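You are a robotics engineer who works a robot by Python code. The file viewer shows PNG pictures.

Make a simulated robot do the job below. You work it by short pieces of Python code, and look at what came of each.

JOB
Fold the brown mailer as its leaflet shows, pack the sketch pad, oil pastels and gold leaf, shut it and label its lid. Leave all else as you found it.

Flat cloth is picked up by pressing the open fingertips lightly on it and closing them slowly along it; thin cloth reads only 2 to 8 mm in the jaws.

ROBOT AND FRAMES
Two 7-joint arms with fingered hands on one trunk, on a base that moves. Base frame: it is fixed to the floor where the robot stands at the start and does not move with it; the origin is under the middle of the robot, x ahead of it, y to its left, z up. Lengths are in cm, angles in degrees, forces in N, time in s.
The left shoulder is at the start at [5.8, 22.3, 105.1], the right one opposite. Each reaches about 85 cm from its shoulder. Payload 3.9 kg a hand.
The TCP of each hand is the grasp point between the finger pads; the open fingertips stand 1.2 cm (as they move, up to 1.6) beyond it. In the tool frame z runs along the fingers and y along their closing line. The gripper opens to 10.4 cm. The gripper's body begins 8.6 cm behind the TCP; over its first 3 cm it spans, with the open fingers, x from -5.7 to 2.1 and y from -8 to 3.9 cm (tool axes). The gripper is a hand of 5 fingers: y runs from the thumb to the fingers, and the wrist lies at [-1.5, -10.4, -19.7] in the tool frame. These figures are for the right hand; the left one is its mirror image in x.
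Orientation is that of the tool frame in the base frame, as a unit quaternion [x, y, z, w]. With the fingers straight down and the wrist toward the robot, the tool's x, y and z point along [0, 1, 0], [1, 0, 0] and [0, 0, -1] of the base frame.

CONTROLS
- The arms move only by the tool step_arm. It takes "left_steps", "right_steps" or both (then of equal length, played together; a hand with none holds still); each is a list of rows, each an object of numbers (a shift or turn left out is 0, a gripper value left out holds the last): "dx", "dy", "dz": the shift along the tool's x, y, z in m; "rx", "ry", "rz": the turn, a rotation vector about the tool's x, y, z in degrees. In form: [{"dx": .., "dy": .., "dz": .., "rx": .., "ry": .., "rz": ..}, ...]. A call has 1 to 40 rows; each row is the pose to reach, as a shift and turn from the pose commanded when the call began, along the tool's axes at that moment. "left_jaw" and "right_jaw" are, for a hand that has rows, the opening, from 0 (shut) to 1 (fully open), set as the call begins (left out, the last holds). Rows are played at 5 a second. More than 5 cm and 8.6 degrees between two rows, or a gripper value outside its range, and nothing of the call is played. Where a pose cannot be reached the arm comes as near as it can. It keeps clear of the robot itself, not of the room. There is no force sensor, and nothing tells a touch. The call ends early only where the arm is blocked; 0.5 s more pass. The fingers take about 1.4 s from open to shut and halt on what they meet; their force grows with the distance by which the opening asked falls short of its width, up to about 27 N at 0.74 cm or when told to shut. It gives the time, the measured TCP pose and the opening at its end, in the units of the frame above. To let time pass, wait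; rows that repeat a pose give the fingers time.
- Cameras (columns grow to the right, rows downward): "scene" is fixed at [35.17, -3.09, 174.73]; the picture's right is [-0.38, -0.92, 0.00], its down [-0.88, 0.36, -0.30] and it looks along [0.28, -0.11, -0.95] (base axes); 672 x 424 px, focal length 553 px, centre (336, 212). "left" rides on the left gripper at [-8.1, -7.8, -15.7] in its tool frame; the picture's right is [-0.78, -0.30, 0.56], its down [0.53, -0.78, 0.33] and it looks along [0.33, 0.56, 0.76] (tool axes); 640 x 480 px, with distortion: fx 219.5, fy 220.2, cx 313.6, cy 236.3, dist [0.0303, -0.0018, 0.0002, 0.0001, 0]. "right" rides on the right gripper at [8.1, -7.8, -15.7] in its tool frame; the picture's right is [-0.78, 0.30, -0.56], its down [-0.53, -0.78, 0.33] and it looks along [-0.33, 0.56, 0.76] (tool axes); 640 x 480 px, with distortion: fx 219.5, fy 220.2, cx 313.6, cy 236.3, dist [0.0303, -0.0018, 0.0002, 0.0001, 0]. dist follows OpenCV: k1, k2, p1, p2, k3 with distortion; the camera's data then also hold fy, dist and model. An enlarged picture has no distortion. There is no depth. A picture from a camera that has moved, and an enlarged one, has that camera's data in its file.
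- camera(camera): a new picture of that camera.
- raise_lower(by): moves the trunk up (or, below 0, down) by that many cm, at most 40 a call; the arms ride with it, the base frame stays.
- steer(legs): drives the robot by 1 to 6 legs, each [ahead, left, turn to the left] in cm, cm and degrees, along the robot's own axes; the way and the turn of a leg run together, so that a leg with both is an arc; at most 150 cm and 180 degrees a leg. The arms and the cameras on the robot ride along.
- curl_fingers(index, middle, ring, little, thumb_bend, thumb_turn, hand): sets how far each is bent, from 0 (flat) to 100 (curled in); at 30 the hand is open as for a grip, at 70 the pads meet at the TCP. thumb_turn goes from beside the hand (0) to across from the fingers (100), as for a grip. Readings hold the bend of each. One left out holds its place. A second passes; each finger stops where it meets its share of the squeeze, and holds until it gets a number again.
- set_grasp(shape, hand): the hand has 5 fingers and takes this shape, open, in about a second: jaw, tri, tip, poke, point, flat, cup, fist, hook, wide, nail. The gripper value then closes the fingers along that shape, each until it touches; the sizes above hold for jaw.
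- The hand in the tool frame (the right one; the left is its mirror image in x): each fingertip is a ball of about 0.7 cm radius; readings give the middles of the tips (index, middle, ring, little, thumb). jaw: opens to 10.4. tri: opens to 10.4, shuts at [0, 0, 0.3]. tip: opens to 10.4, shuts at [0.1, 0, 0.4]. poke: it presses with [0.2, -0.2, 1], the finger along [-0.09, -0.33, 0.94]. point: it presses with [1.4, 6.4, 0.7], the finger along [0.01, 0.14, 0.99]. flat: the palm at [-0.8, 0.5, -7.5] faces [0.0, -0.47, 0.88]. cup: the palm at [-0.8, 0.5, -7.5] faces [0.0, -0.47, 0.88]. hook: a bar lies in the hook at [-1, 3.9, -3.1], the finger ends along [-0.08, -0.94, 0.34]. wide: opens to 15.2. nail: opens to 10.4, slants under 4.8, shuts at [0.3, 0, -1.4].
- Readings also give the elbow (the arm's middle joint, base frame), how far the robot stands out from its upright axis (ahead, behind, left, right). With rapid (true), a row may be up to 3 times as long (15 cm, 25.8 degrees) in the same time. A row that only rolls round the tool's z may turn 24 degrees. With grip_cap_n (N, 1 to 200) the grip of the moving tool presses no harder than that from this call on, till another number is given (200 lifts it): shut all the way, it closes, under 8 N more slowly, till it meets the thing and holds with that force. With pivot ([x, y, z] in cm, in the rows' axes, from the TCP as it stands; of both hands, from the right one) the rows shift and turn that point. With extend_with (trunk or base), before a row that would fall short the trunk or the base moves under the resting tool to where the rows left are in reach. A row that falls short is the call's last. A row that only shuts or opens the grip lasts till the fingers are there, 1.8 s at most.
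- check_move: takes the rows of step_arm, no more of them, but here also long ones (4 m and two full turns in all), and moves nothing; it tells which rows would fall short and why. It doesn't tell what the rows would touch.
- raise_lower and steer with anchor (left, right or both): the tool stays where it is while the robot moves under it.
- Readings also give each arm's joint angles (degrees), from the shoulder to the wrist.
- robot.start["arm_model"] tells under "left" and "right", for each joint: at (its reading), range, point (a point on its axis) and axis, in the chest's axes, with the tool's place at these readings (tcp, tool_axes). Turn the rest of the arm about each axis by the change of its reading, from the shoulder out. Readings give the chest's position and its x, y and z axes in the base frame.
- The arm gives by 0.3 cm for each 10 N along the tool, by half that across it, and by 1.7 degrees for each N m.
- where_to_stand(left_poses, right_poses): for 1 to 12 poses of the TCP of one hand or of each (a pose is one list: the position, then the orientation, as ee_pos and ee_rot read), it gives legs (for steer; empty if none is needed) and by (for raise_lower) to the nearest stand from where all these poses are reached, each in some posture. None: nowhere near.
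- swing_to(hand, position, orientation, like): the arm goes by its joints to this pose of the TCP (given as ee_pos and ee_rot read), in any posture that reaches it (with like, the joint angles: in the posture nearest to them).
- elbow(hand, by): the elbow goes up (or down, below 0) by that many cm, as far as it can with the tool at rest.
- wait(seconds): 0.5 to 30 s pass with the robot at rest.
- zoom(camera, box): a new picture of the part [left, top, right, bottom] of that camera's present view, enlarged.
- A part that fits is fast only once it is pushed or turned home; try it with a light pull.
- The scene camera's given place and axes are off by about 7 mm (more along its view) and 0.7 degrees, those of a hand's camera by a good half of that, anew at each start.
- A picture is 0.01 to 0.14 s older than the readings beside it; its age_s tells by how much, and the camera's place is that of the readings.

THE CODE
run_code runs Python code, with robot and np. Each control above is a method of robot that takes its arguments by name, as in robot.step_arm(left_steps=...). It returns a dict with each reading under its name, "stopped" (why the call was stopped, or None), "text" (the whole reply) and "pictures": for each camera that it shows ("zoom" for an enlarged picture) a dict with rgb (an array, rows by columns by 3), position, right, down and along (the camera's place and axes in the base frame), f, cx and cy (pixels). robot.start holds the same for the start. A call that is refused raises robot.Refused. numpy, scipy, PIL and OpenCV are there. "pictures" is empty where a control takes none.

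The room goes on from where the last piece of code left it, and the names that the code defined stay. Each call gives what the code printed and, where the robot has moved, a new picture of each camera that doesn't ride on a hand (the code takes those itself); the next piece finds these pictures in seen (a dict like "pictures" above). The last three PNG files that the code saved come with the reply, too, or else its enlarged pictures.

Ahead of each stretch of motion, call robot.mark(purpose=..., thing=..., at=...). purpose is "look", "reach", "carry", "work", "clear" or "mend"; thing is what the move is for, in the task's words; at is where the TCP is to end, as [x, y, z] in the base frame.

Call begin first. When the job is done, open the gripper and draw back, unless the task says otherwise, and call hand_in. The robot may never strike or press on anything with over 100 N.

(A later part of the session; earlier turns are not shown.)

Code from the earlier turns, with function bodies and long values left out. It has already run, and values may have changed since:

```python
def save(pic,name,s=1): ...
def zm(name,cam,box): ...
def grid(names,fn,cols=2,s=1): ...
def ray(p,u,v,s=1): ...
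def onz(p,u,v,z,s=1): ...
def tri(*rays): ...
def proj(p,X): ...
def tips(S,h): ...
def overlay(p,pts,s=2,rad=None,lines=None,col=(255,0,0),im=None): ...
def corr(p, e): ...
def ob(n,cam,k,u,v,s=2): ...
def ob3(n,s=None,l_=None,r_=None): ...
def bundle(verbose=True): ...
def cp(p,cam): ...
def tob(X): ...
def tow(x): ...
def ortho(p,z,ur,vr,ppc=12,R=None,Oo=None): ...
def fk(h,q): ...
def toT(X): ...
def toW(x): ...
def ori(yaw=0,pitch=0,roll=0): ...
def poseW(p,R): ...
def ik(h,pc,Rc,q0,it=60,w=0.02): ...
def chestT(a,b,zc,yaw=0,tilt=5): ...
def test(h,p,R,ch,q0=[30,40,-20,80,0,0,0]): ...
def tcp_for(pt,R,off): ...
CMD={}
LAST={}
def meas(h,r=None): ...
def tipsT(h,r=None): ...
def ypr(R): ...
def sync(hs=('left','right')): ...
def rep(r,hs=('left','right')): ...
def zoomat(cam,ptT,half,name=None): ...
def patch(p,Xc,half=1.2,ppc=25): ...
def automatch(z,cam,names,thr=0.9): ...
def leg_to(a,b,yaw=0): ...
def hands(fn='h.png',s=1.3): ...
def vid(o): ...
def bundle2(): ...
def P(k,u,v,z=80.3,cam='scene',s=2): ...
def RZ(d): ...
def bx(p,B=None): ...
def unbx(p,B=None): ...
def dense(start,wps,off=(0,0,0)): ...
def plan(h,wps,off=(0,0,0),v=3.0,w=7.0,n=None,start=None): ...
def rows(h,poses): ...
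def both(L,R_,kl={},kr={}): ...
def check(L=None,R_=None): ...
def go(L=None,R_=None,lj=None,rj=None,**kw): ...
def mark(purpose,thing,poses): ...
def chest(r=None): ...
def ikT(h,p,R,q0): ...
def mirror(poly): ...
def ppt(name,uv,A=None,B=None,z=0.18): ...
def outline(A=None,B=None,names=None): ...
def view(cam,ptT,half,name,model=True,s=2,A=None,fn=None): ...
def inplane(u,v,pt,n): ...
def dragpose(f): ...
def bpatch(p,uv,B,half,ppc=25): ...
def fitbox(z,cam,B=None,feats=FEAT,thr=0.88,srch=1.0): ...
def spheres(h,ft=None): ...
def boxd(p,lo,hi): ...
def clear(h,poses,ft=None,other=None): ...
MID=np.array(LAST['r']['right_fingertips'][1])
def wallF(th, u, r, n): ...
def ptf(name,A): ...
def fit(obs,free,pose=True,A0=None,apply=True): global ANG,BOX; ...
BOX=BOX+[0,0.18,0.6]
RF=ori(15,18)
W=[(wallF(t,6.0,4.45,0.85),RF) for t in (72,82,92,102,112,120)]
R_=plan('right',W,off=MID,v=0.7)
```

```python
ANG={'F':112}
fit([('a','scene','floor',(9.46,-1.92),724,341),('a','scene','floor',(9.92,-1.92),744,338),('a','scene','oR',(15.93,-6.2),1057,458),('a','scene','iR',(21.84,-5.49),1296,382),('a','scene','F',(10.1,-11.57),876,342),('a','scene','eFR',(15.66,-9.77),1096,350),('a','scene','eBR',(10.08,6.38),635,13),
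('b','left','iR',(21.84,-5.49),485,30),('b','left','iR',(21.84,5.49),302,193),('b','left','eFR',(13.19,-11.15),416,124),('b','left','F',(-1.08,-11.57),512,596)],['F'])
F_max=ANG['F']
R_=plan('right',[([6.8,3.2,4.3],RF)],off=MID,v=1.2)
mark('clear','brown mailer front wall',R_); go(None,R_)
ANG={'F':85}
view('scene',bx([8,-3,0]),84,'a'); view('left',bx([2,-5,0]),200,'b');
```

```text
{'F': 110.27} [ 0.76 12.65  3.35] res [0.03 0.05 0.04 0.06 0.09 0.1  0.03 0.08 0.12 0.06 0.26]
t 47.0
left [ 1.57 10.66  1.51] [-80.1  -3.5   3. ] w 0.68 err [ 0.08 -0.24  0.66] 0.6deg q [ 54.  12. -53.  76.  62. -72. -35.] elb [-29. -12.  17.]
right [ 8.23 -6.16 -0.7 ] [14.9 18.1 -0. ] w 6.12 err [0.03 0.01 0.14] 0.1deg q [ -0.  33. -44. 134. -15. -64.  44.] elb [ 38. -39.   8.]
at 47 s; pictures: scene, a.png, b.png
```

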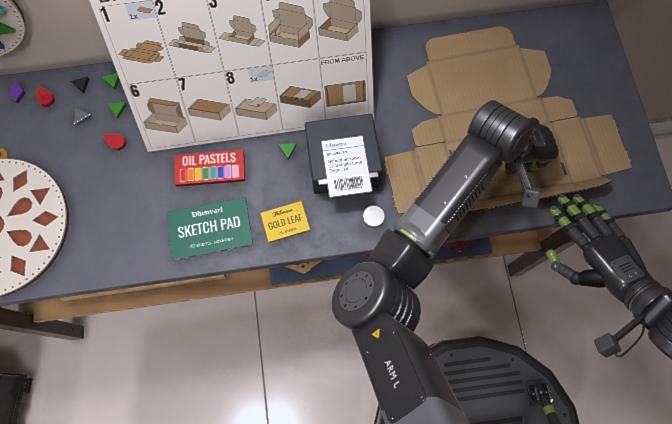

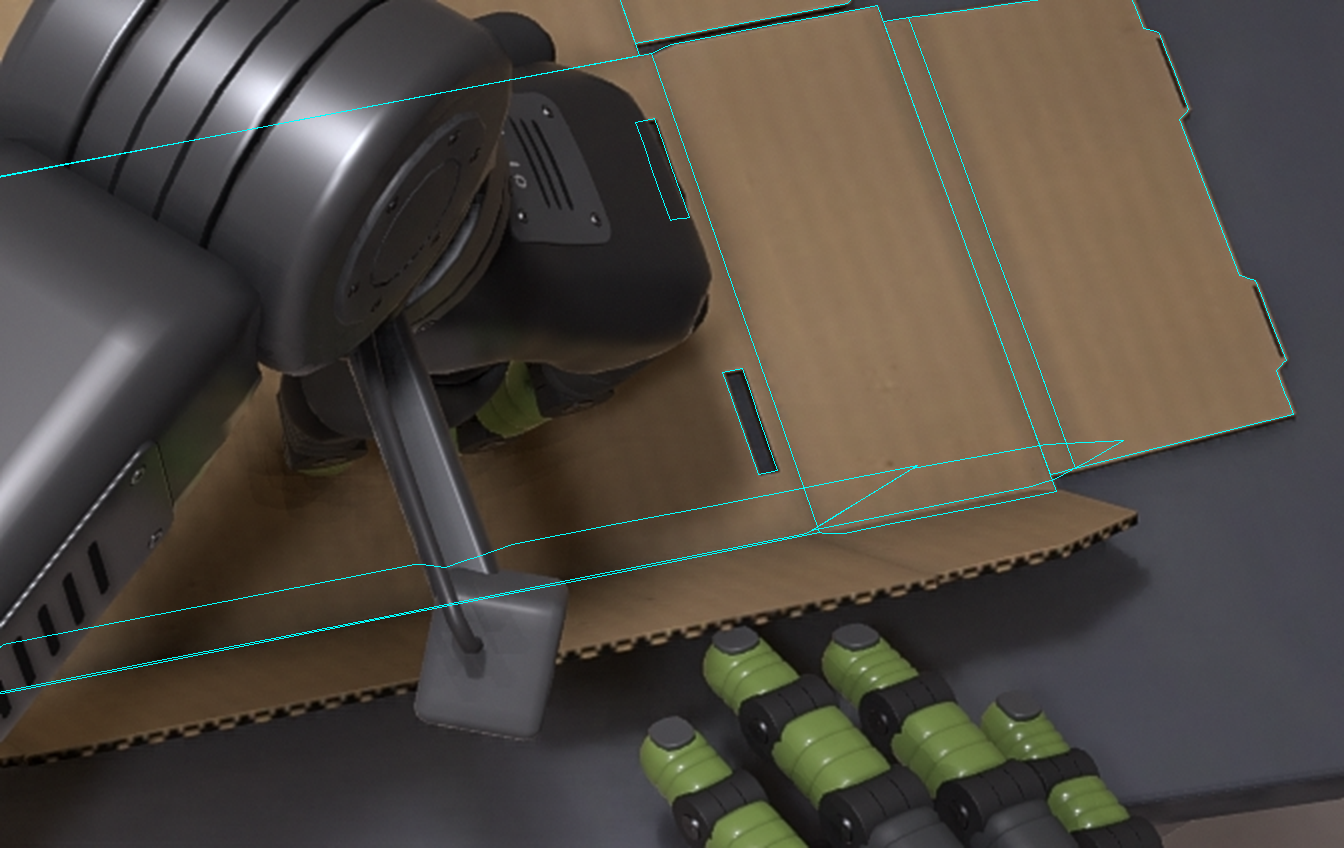

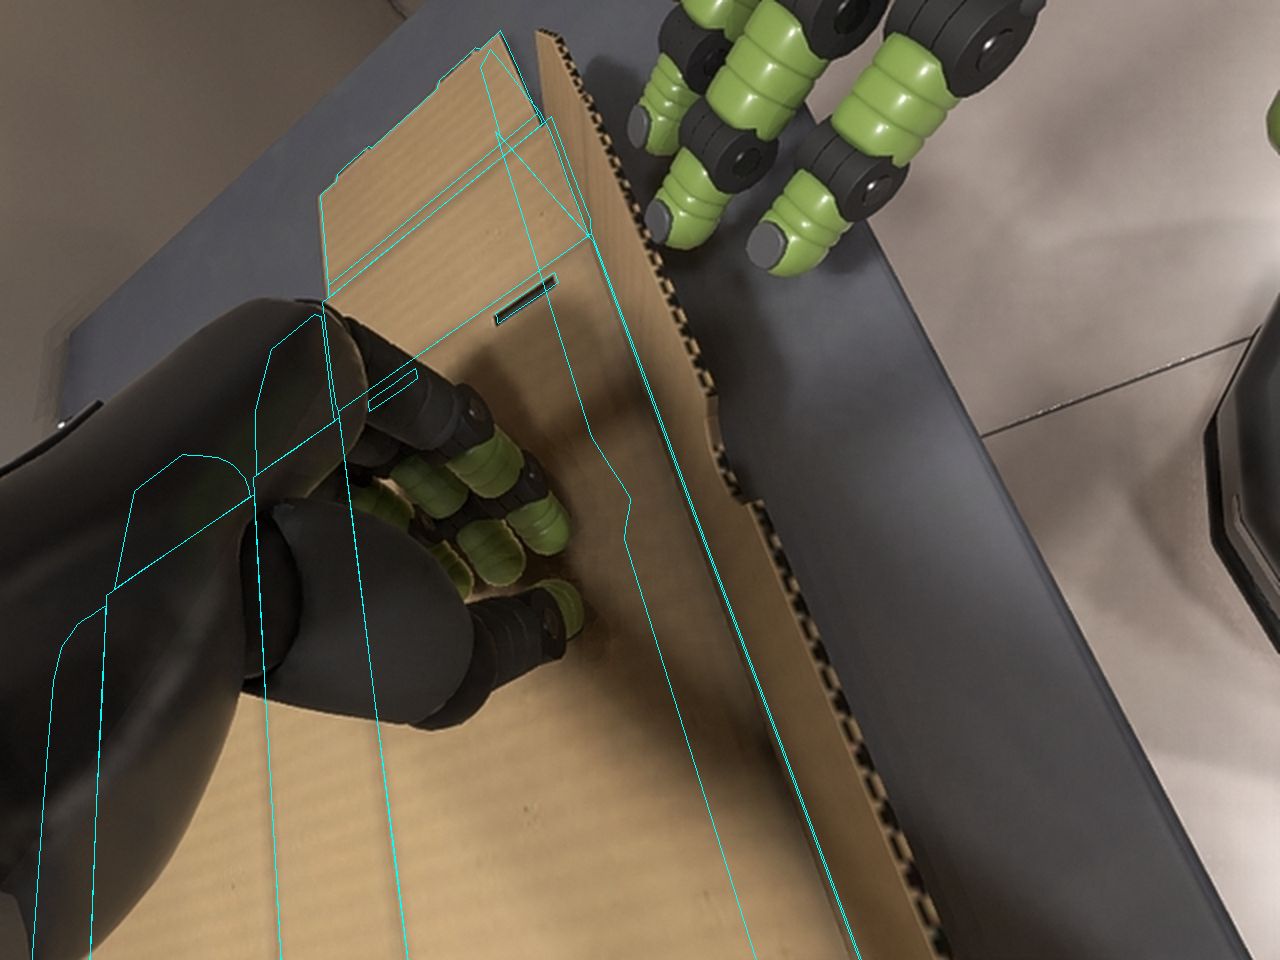

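```python
fit([('a','scene','eFR',(15.66,-9.77),1136,511),('b','left','eFR',(15.66,-9.77),536,31),('b','left','F',(-1.08,-11.57),747,505),('b','left','F',(1.08,-11.57),707,394)],['F'],pose=False)
RL=ori(-78,-4,3); p0,R0_=CMD['left']; pL=bx([3.2,2.3,0.85])
L=plan('left',[(p0+[0,0,1.3],R0_),(pL+[0,0,1.3],RL),(pL,RL)],v=1.2)
R_=plan('right',[(wallF(50,3.2,4.9,0.85),RF)],off=MID,n=len(L))
clear('right',R_,other=L)
mark('reach','brown mailer floor panel',L); go(L,R_)
W=[(wallF(t,3.2,4.5-max(0,t-120)*0.004,0.85),ori(18,18-max(0,t-90)*0.22)) for t in range(62,156,9)]
R_=plan('right',W,off=MID,v=0.9); clear('right',R_); check(None,R_)
```

```text
{'F': 60.8} [ 0.76 12.65  3.35] res [0.03 0.15 0.16 0.05]
right {'table': (2.3, 't0', 7), 'hand': (5.9, 't1', 'f0', 0)}
t 49.1
left [ 3.89 14.83  1.51] [-78.   -3.4   3.1] w 0.6 err [ 0.07 -0.3   0.66] 0.6deg q [ 59.   5. -53.  61.  62. -69. -39.] elb [-24. -10.  19.]
right [ 6.01 -6.49 -1.92] [14.9 18.1 -0.1] w 6.14 err [ 0.08 -0.09 -0.09] 0.2deg q [ -1.  29. -47. 132. -19. -65.  44.] elb [ 35. -39.   7.]
right {'table': (2.1, 't1', 10), 'hand': (2.9, 't2', 'f0', 10)}
11 rows: every row is in reach
right fingertips at the last pose, as now bent (base frame): [[54.2, -46.7, 83.1], [55.5, -48.8, 83.0], [54.7, -51.1, 83.4], [52.5, -53.4, 84.2], [47.7, -42.9, 84.4]]
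at 49 s; pictures: scene
```

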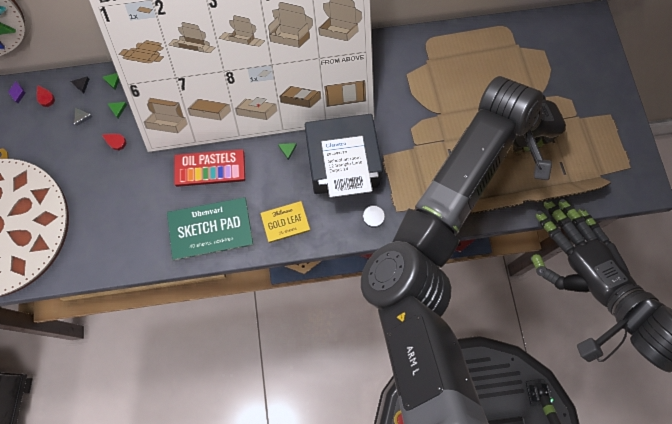

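```python
view('scene',bx([8,-3,0]),84,'c')
mark('work','brown mailer front wall',R_); go(None,R_)
print(tipsT('right'),LAST['r']['right_bend'])
ANG={'F':148}
view('scene',bx([8,-3,0]),84,'a'); view('left',bx([2,-3,0]),200,'b');
```

```text
t 51.9
left [ 3.76 15.1   1.6 ] [-77.9  -3.5   3. ] w 0.58 err [-0.07 -0.03  0.75] 0.5deg q [ 59.   5. -53.  61.  62. -70. -39.] elb [-24.  -9.  19.]
right [ 6.29 -0.09  0.55] [18.2  5.8 -0.2] w 6.1 err [ 0.   -0.13  0.42] 1.5deg q [ 19.  25. -43. 124.   8. -80.  34.] elb [ 34. -28.   8.]
[[ 2.42  8.24  3.59]
 [ 4.08 10.03  3.55]
 [ 6.43  9.9   3.85]
 [ 9.34  8.29  4.68]
 [ 0.46  0.9   4.58]] [1.0, 0.0, 0.0, 1.0, 97.0, 25.0]
at 52 s; pictures: scene, c.png, a.png, b.png
```

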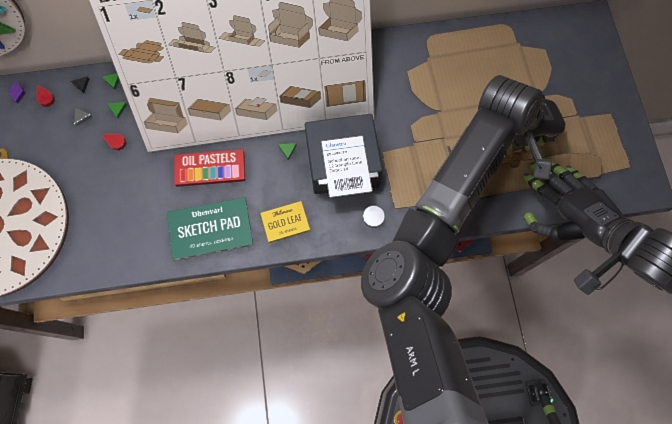

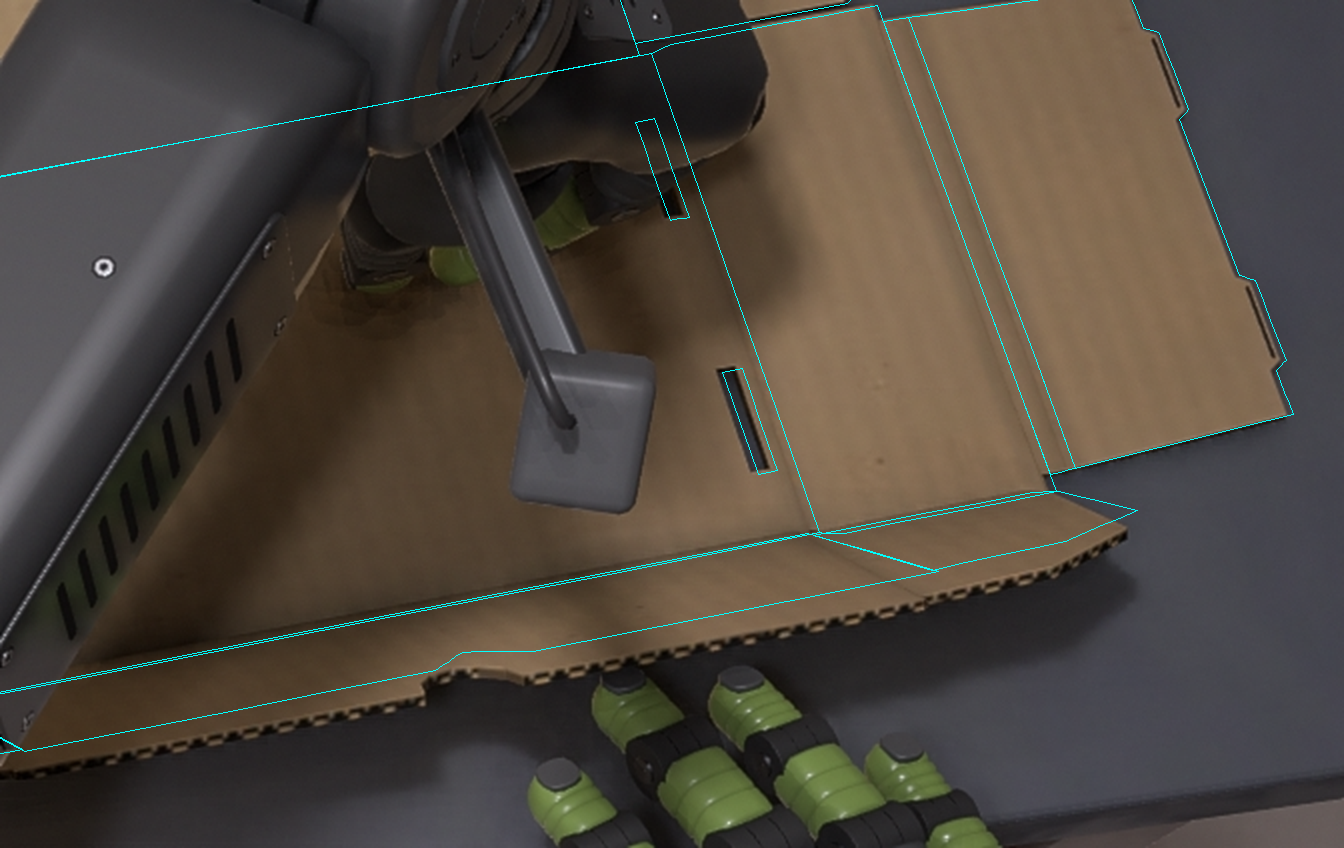

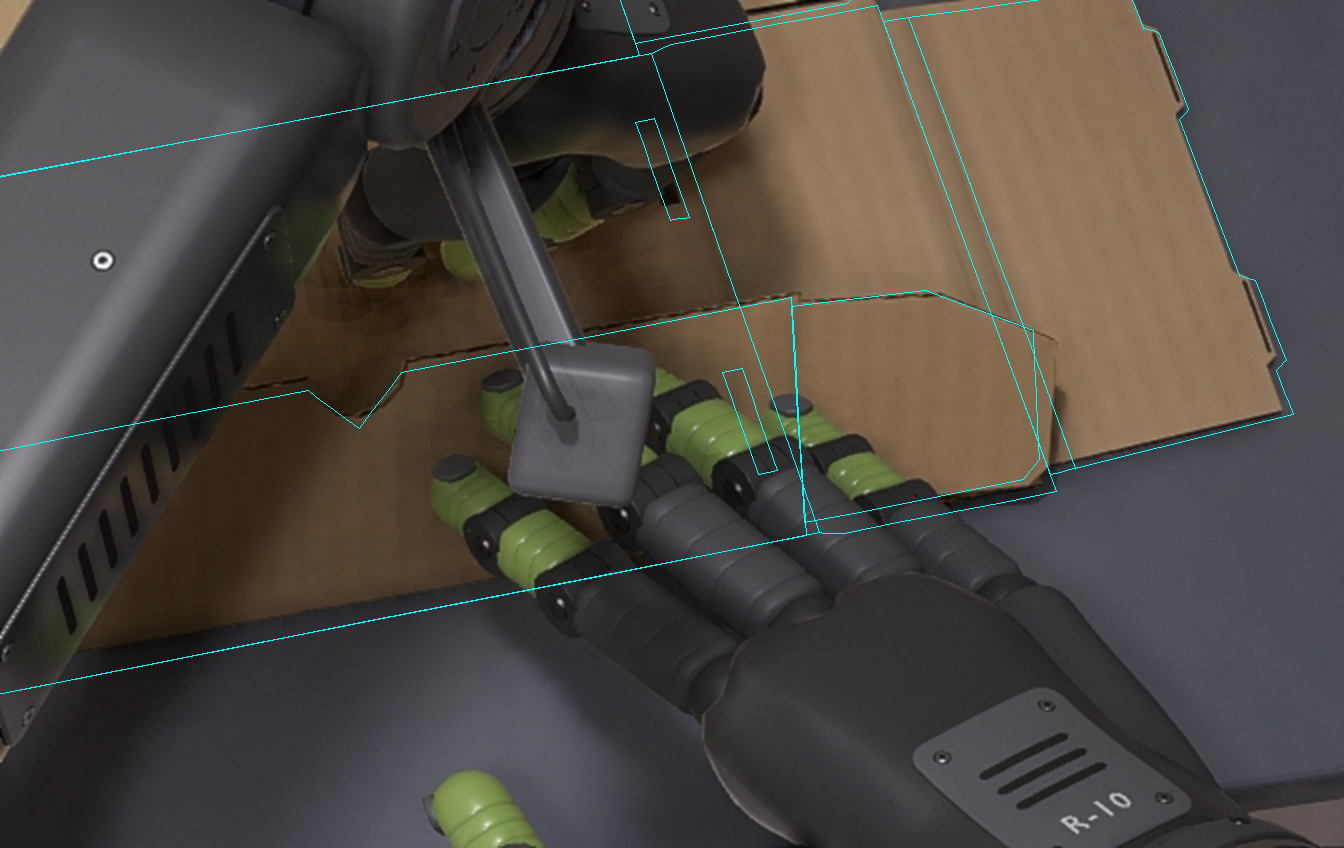

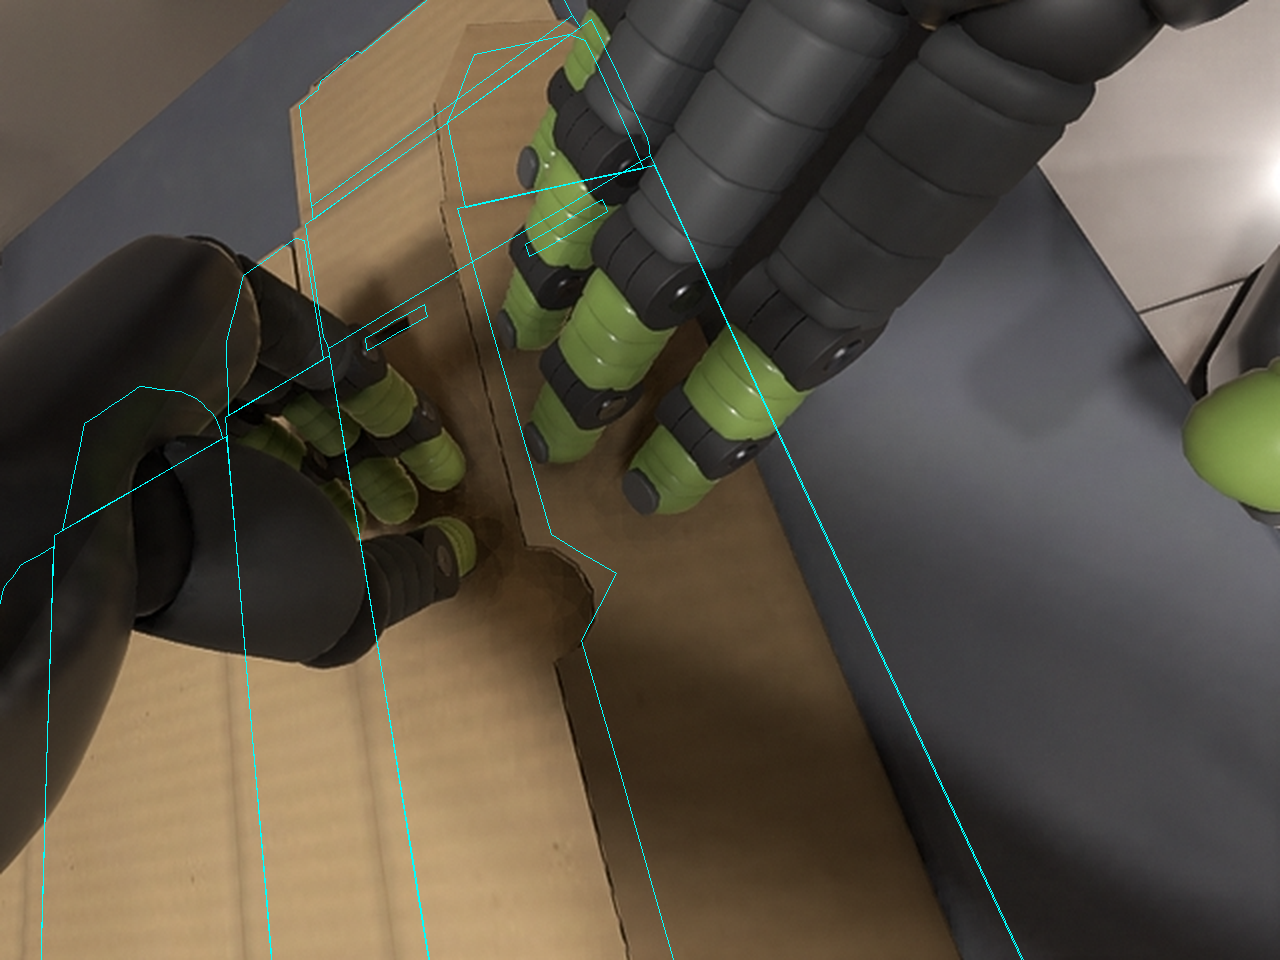

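```python
BOX=np.array([0.65,12.85,2.9])
fit([('a','scene','iR',(21.84,-5.49),1283,409),('a','scene','F',(10.1,-11.57),800,292),('a','scene','eFR',(15.66,-9.77),1055,341),('a','scene','floor',(9.46,1.92),663,207),('a','scene','oR',(15.93,6.2),872,3),
('b','left','iR',(21.84,5.49),290,110),('b','left','eFR',(15.66,-9.77),467,25),('b','left','F',(-1.08,-11.57),556,664),('b','left','F',(1.08,-11.57),527,547),('b','left','F',(10.1,-11.57),443,203)],['F'])
W=[(wallF(t,3.2,4.5,0.85),ori(18,18-max(0,t-90)*0.22)) for t in range(140,80,-12)]+[([5.5,1.2,4.6],ori(18,18))]
R_=plan('right',W,off=MID,v=1.3)
mark('clear','brown mailer front wall',R_); go(None,R_)
ANG={'F':85}
view('scene',bx([8,-3,0]),84,'a'); view('left',bx([2,-5,0]),200,'b');
```

```text
{'F': 136.21} [ 0.56 13.44  1.66] res [0.14 0.03 0.53 0.16 0.23 0.31 0.64 0.15 0.1  0.18]
t 55.0
left [ 3.98 15.1   1.52] [-78.   -3.4   3. ] w 0.51 err [ 0.16 -0.03  0.67] 0.6deg q [ 59.   5. -53.  61.  62. -70. -39.] elb [-25. -10.  19.]
right [ 7.53 -8.12 -0.59] [18.1 17.8  0. ] w 6.16 err [ 0.15 -0.03 -0.05] 0.2deg q [ -2.  34. -45. 137. -15. -64.  43.] elb [ 38. -39.   8.]
at 55 s; pictures: scene, a.png, b.png
```

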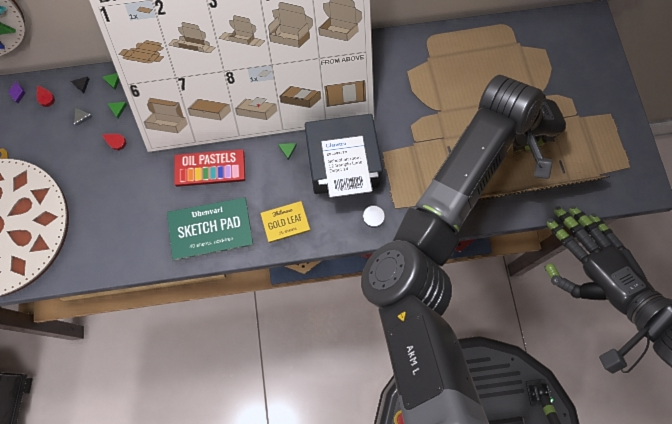

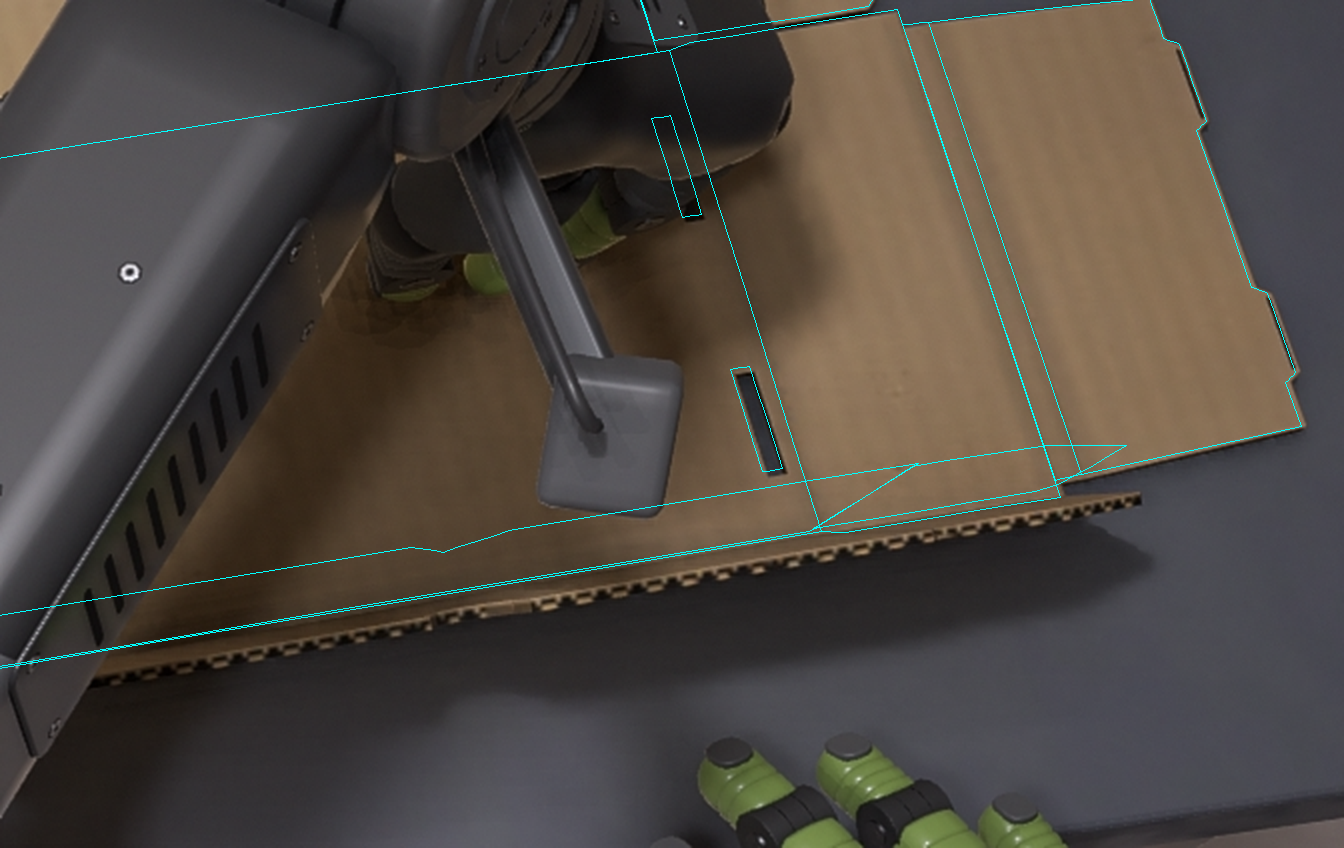

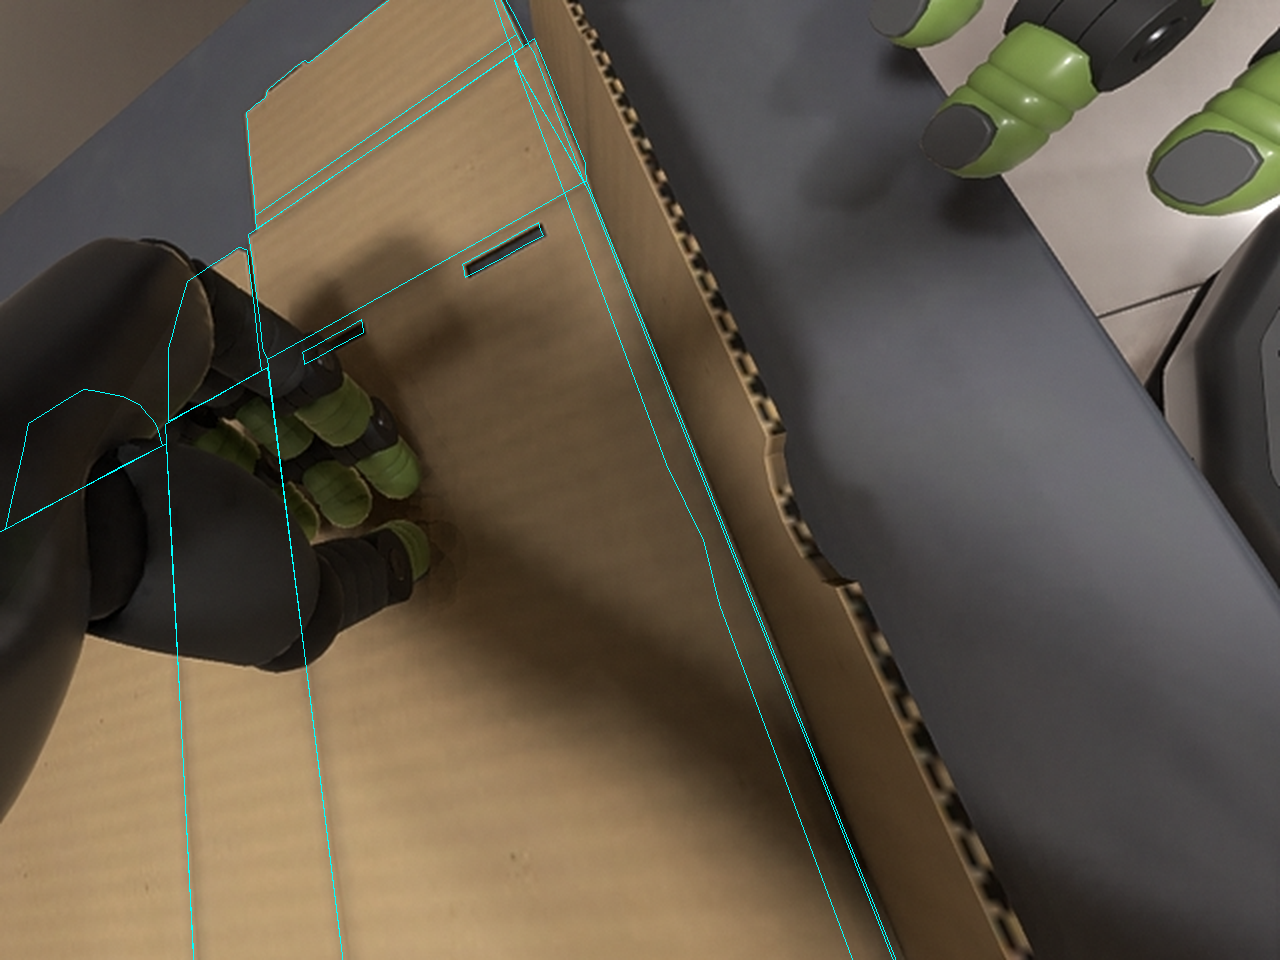

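```python
ANG={'F':68}
fit([('a','scene','iR',(21.84,-5.49),1304,428),('a','scene','eFR',(15.66,-9.77),1141,492),('a','scene','floor',(9.46,-1.92),732,373),('a','scene','floor',(9.92,-4.46),786,472),('a','scene','oR',(15.93,6.2),900,12),('a','scene','F',(-1.08,-11.57),432,615),('a','scene','F',(1.08,-11.57),533,598),
('b','left','iR',(21.84,5.49),246,112),('b','left','F',(-1.08,-11.57),838,588),('b','left','F',(1.08,-11.57),764,434),('b','left','floor',(9.46,-1.92),466,277),('b','left','floor',(9.92,-4.46),539,223)],['F','eFR'])
rep(robot.wait(seconds=6))
view('left',bx([0,-8,5]),70,'c',model=True); view('right',bx([0,-6,3]),130,'b');
```

```text
{'F': 70.34, 'eFR': -0.69} [ 0.59 13.34  1.86] res [0.02 0.04 0.04 0.03 0.05 0.08 0.14 0.04 0.17 0.05 0.06 0.08]
t 61.0
left [ 4.02 15.1   1.47] [-78.1  -3.4   2.9] w 0.58 err [ 0.19 -0.03  0.62] 0.6deg q [ 59.   5. -53.  61.  62. -70. -39.] elb [-25. -10.  19.]
right [ 7.53 -8.13 -0.59] [17.9 17.8  0.1] w 6.14 err [ 0.15 -0.04 -0.05] 0.2deg q [ -2.  34. -45. 137. -15. -64.  43.] elb [ 38. -39.   8.]
at 61 s; pictures: scene, c.png, b.png
```

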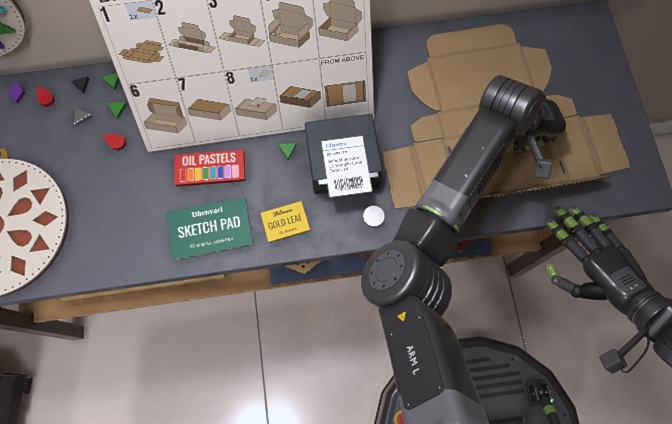

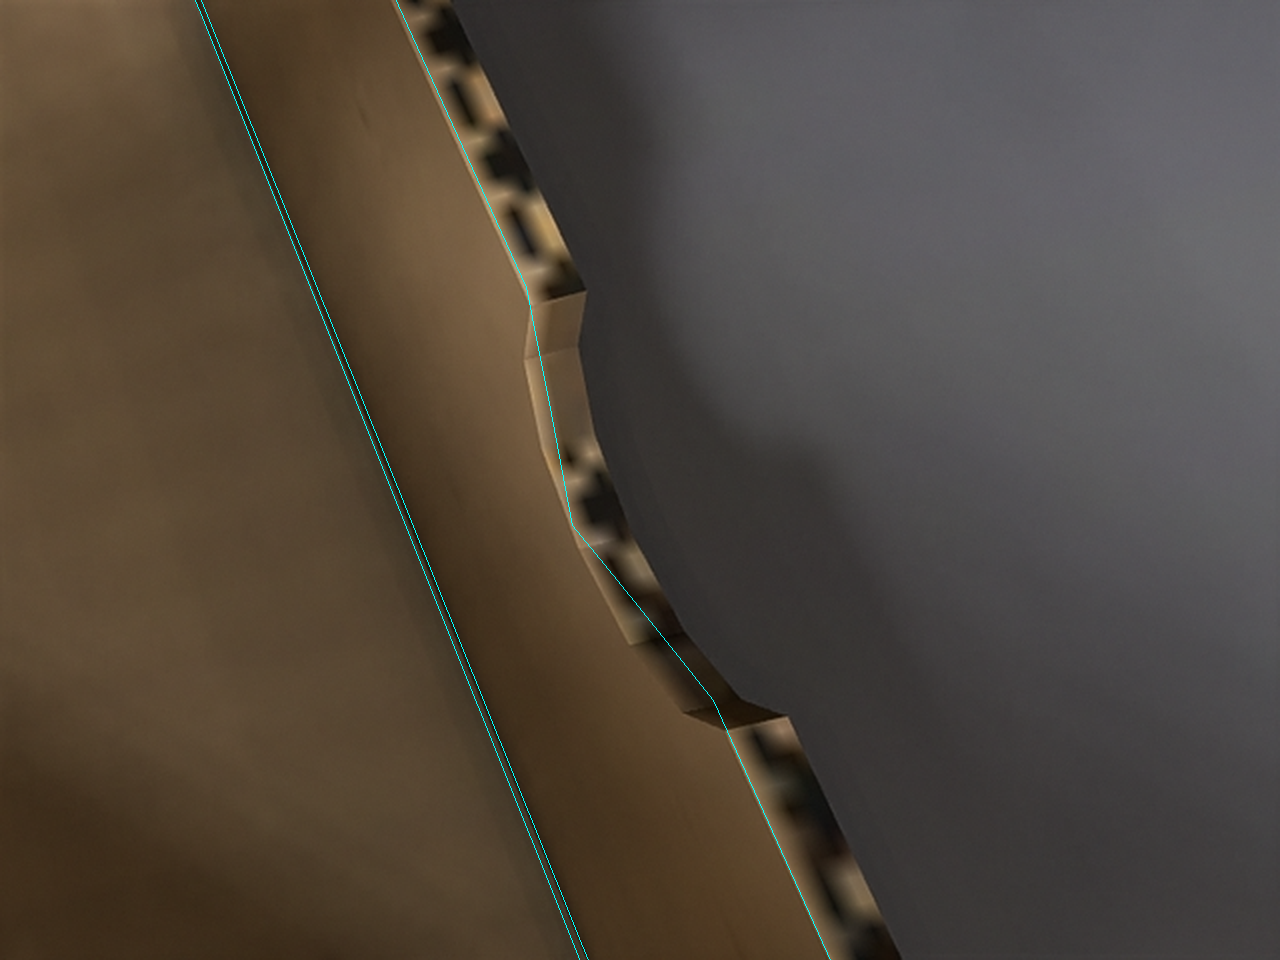

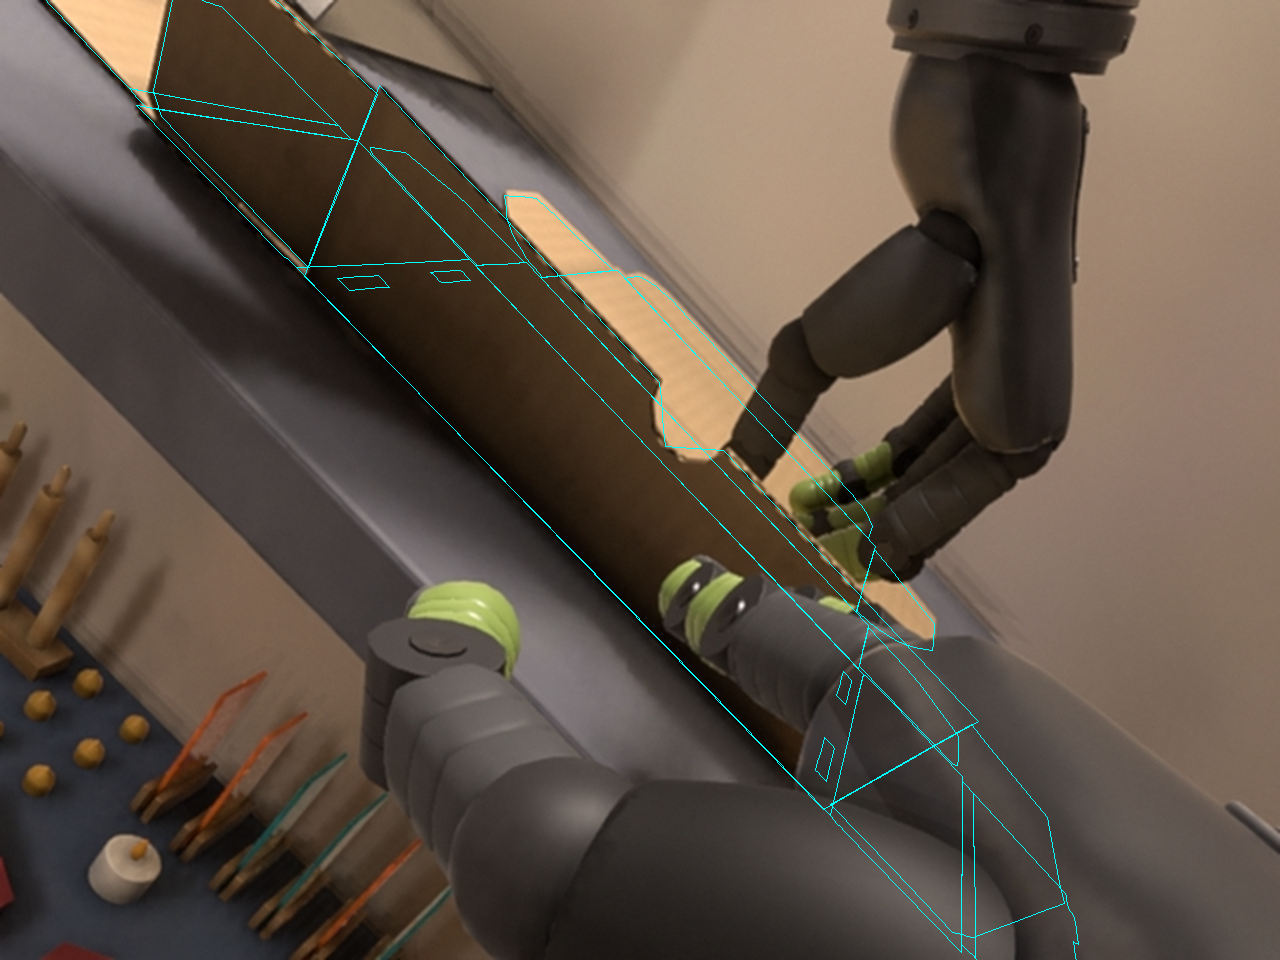

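```python
W=[(wallF(t,3.0,4.5 if t<125 else 4.4,0.85),ori(18,18-min(15,max(0,t-90)*0.22))) for t in list(range(66,170,10))+[176]]
R_=plan('right',W,off=MID,v=1.1)
pL=CMD['left'][0]+[0,1.6,0]
L=plan('left',[(pL,CMD['left'][1])],n=3); L+=[L[-1]]*(len(R_)-3)
clear('right',R_,other=L)
mark('work','brown mailer front wall',R_); go(L,R_)
print(tipsT('right'),LAST['r']['right_bend'])
ANG={'F':165}
view('scene',bx([8,-3,0]),84,'a'); view('left',bx([4,-3,0]),170,'b'); view('right',bx([-4,-5,1]),110,'c');
```

```text
right {'table': (0.3, 't1', 12), 'hand': (3.1, 't1', 't0', 12)}
t 64.1
left [ 3.78 16.57  1.48] [-78.   -3.4   3.1] w 0.66 err [-0.05 -0.17  0.63] 0.6deg q [ 61.   3. -52.  55.  64. -69. -43.] elb [-23.  -9.  20.]
right [ 5.71  1.25 -0.55] [18.2  5.8 -0.1] w 6.11 err [-0.13 -0.19  0.72] 2.8deg q [ 20.  24. -43. 120.   8. -78.  33.] elb [ 33. -28.   8.]
[[ 1.84  9.58  2.48]
 [ 3.1  11.68  2.94]
 [ 5.91 11.28  2.94]
 [ 8.77  9.64  3.56]
 [-0.07  2.27  3.62]] [1.0, 0.0, 0.0, 1.0, 94.0, 25.0]
at 64 s; pictures: scene, a.png, b.png, c.png
```

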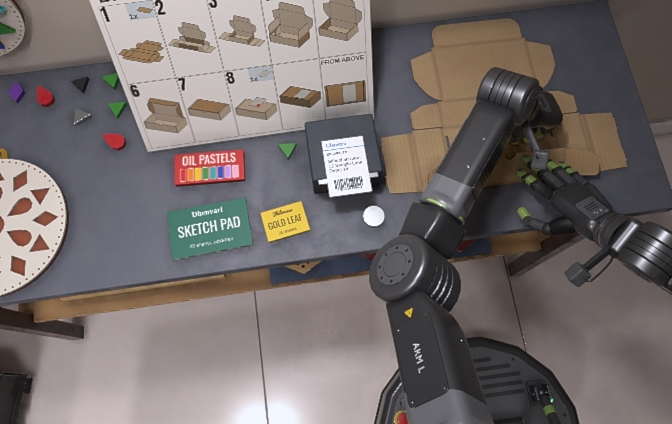

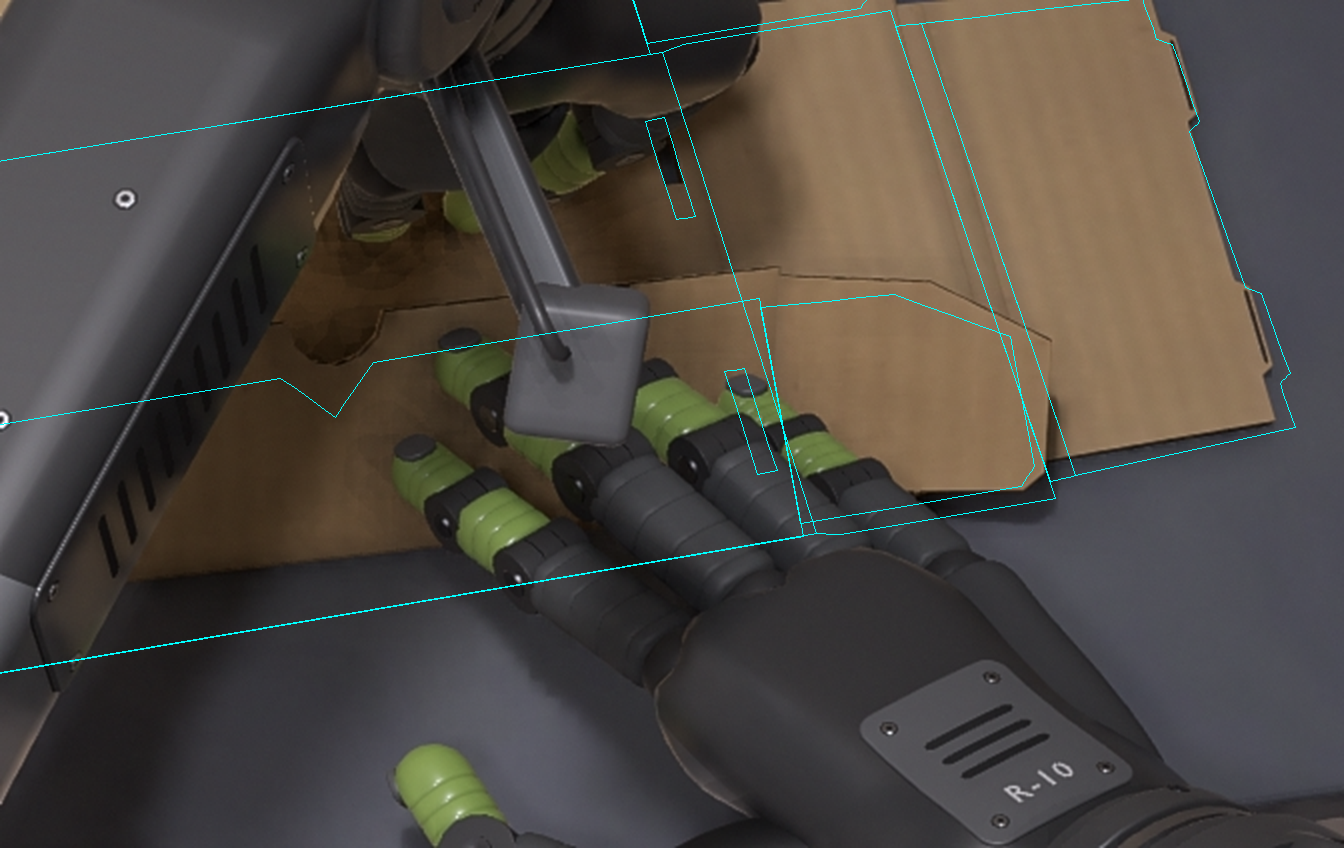

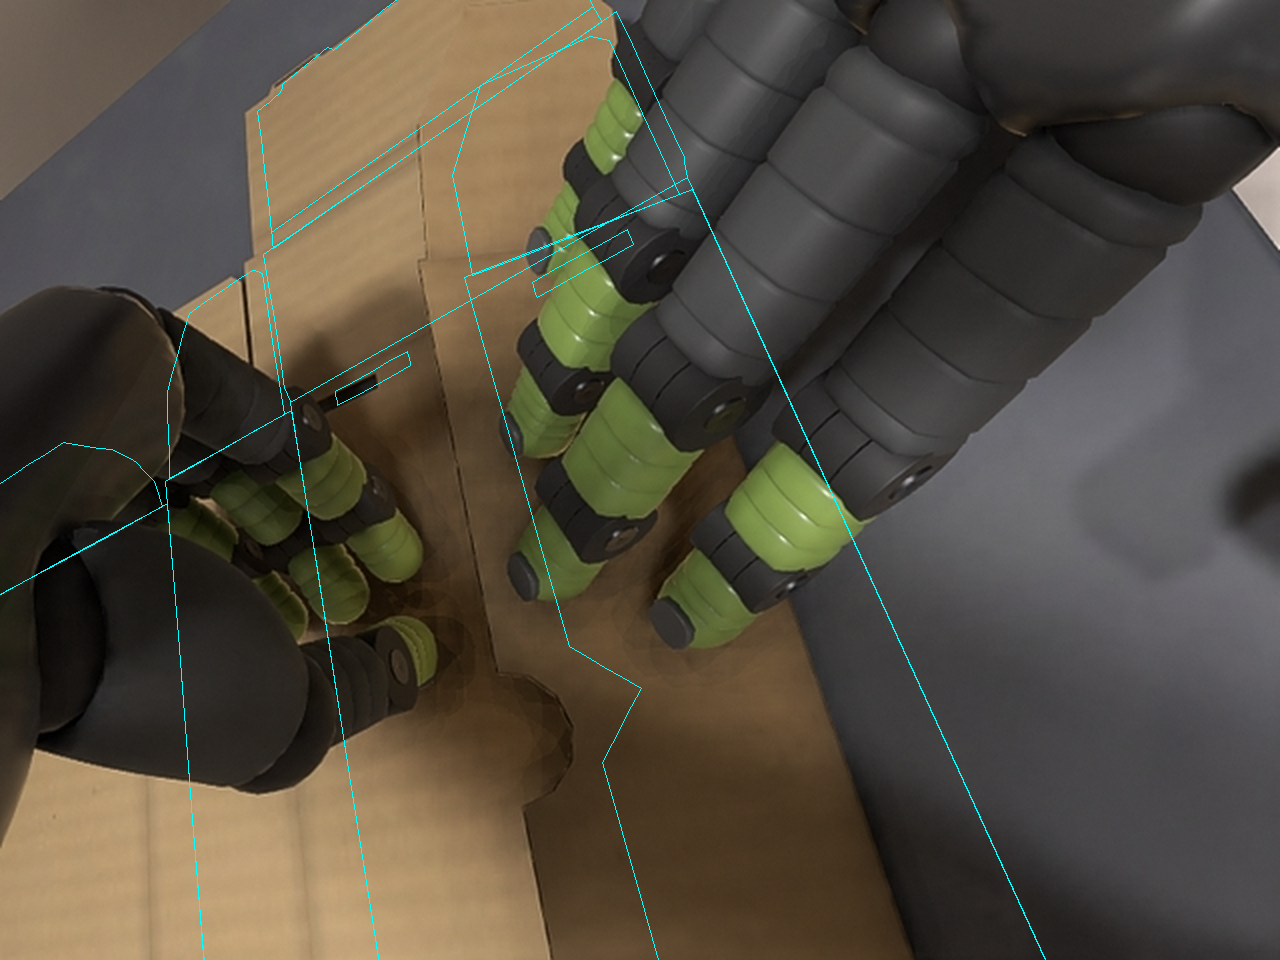

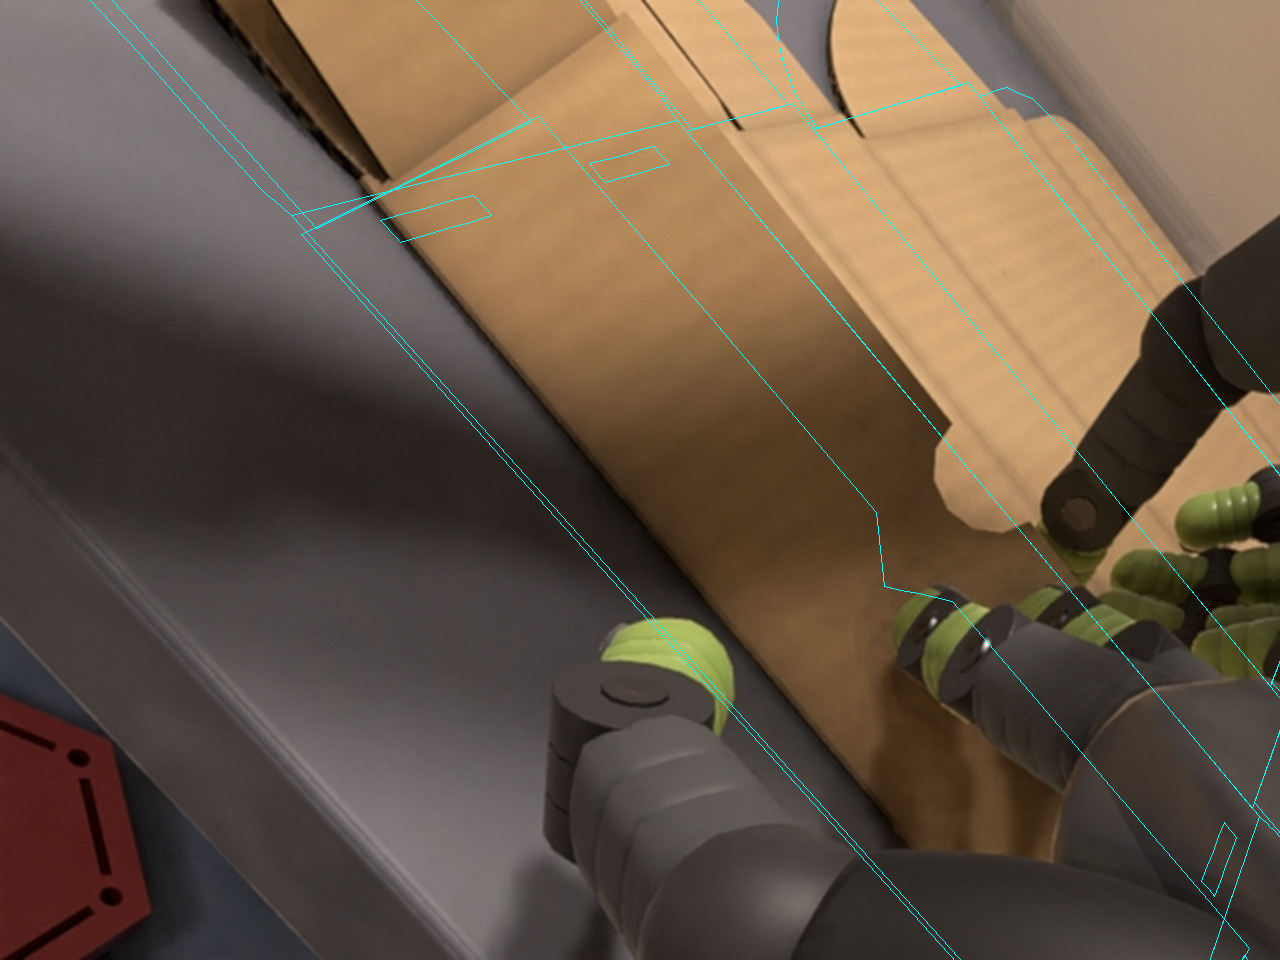

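```python
ANG={'F':150,'eFR':-15,'eFL':-15}; BOX=np.array([0.5,14.6,-0.8])
fit([('a','scene','iR',(21.84,-5.49),1274,420),('a','scene','oR',(15.93,6.2),895,-2),('a','scene','floor',(9.92,1.92),682,182),('a','scene','F',(10.1,-11.57),779,267,0),('a','scene','F',(1.08,-11.57),380,310,0),('a','scene','eFR',(15.66,-9.77),1050,340,0),('a','scene','eFR',(15.27,-6.38),1024,490,0),
('b','left','iR',(21.84,5.49),246,113),('b','left','oR',(15.93,6.2),245,263),('b','left','F',(-1.08,-11.57),526,806,0),('b','left','F',(1.08,-11.57),499,672,0),('b','left','F',(10.1,-11.57),419,260,0),('b','left','floor',(9.92,1.92),375,373),
('c','right','F',(-10.1,-11.57),626,12,0),('c','right','F',(-1.08,-11.57),951,424,0),('c','right','lid',(-9.28,11.8),864,137),('c','right','B',(-10.07,6.3),741,130),('c','right','eFL',(-10.08,-6.38),389,180,0)],['F','eFR'])
print(np.array([unbx(t) for t in tipsT('right')]),np.array([unbx(t) for t in tipsT('left')]))
```

```text
{'F': 146.24, 'eFR': -28.15} [ 0.41 14.88 -1.44] res [0.08 0.31 0.07 0.11 0.09 0.03 0.01 0.19 0.19 0.26 0.16 0.07 0.16 0.09 0.03 0.03 0.07 0.1 ]
[[  1.57  -5.27   2.48]
 [  2.77  -3.14   2.94]
 [  5.59  -3.46   2.94]
 [  8.49  -5.03   3.56]
 [ -0.16 -12.62   3.62]] [[4.58 1.46 0.98]
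 [4.02 3.05 1.11]
 [3.63 4.61 1.35]
 [3.72 6.14 2.87]
 [2.16 1.48 1.29]]
at 64 s; pictures: none, as the robot has not moved
```

```python
p0,R0_=CMD['right']
R_=plan('right',[(p0+[0,0.35,-1.0],R0_)],v=0.4)
mark('work','brown mailer front wall',R_); go(None,R_)
view('scene',bx([8,-3,0]),84,'a')
rep(robot.wait(seconds=6))
print(np.array([unbx(t) for t in tipsT('right')]))
view('left',bx([4,-3,0]),170,'b'); view('right',bx([-4,-5,1]),110,'c');
```

```text
t 65.4
left [ 3.9  16.57  1.44] [-77.9  -3.6   3.1] w 0.57 err [ 0.08 -0.16  0.59] 0.4deg q [ 61.   3. -52.  55.  64. -69. -43.] elb [-23.  -9.  20.]
right [ 5.6   1.72 -1.2 ] [18.2  7.1 -0.3] w 6.11 err [-0.24 -0.07  1.07] 4.1deg q [ 20.  24. -44. 118.   7. -75.  33.] elb [ 33. -28.   8.]
t 71.4
left [ 3.8  16.57  1.43] [-77.9  -3.6   3.1] w 0.73 err [-0.03 -0.16  0.58] 0.4deg q [ 61.   3. -52.  55.  64. -69. -43.] elb [-23.  -9.  20.]
right [ 5.6   1.77 -1.21] [18.3  7.  -0.5] w 6.03 err [-0.24 -0.03  1.06] 4.1deg q [ 20.  24. -44. 118.   7. -75.  33.] elb [ 33. -28.   7.]
[[  1.44  -4.83   2.02]
 [  2.55  -2.5    3.03]
 [  5.28  -2.89   2.67]
 [  8.36  -4.61   3.1 ]
 [ -0.16 -12.22   3.04]]
at 71 s; pictures: scene, a.png, b.png, c.png
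```

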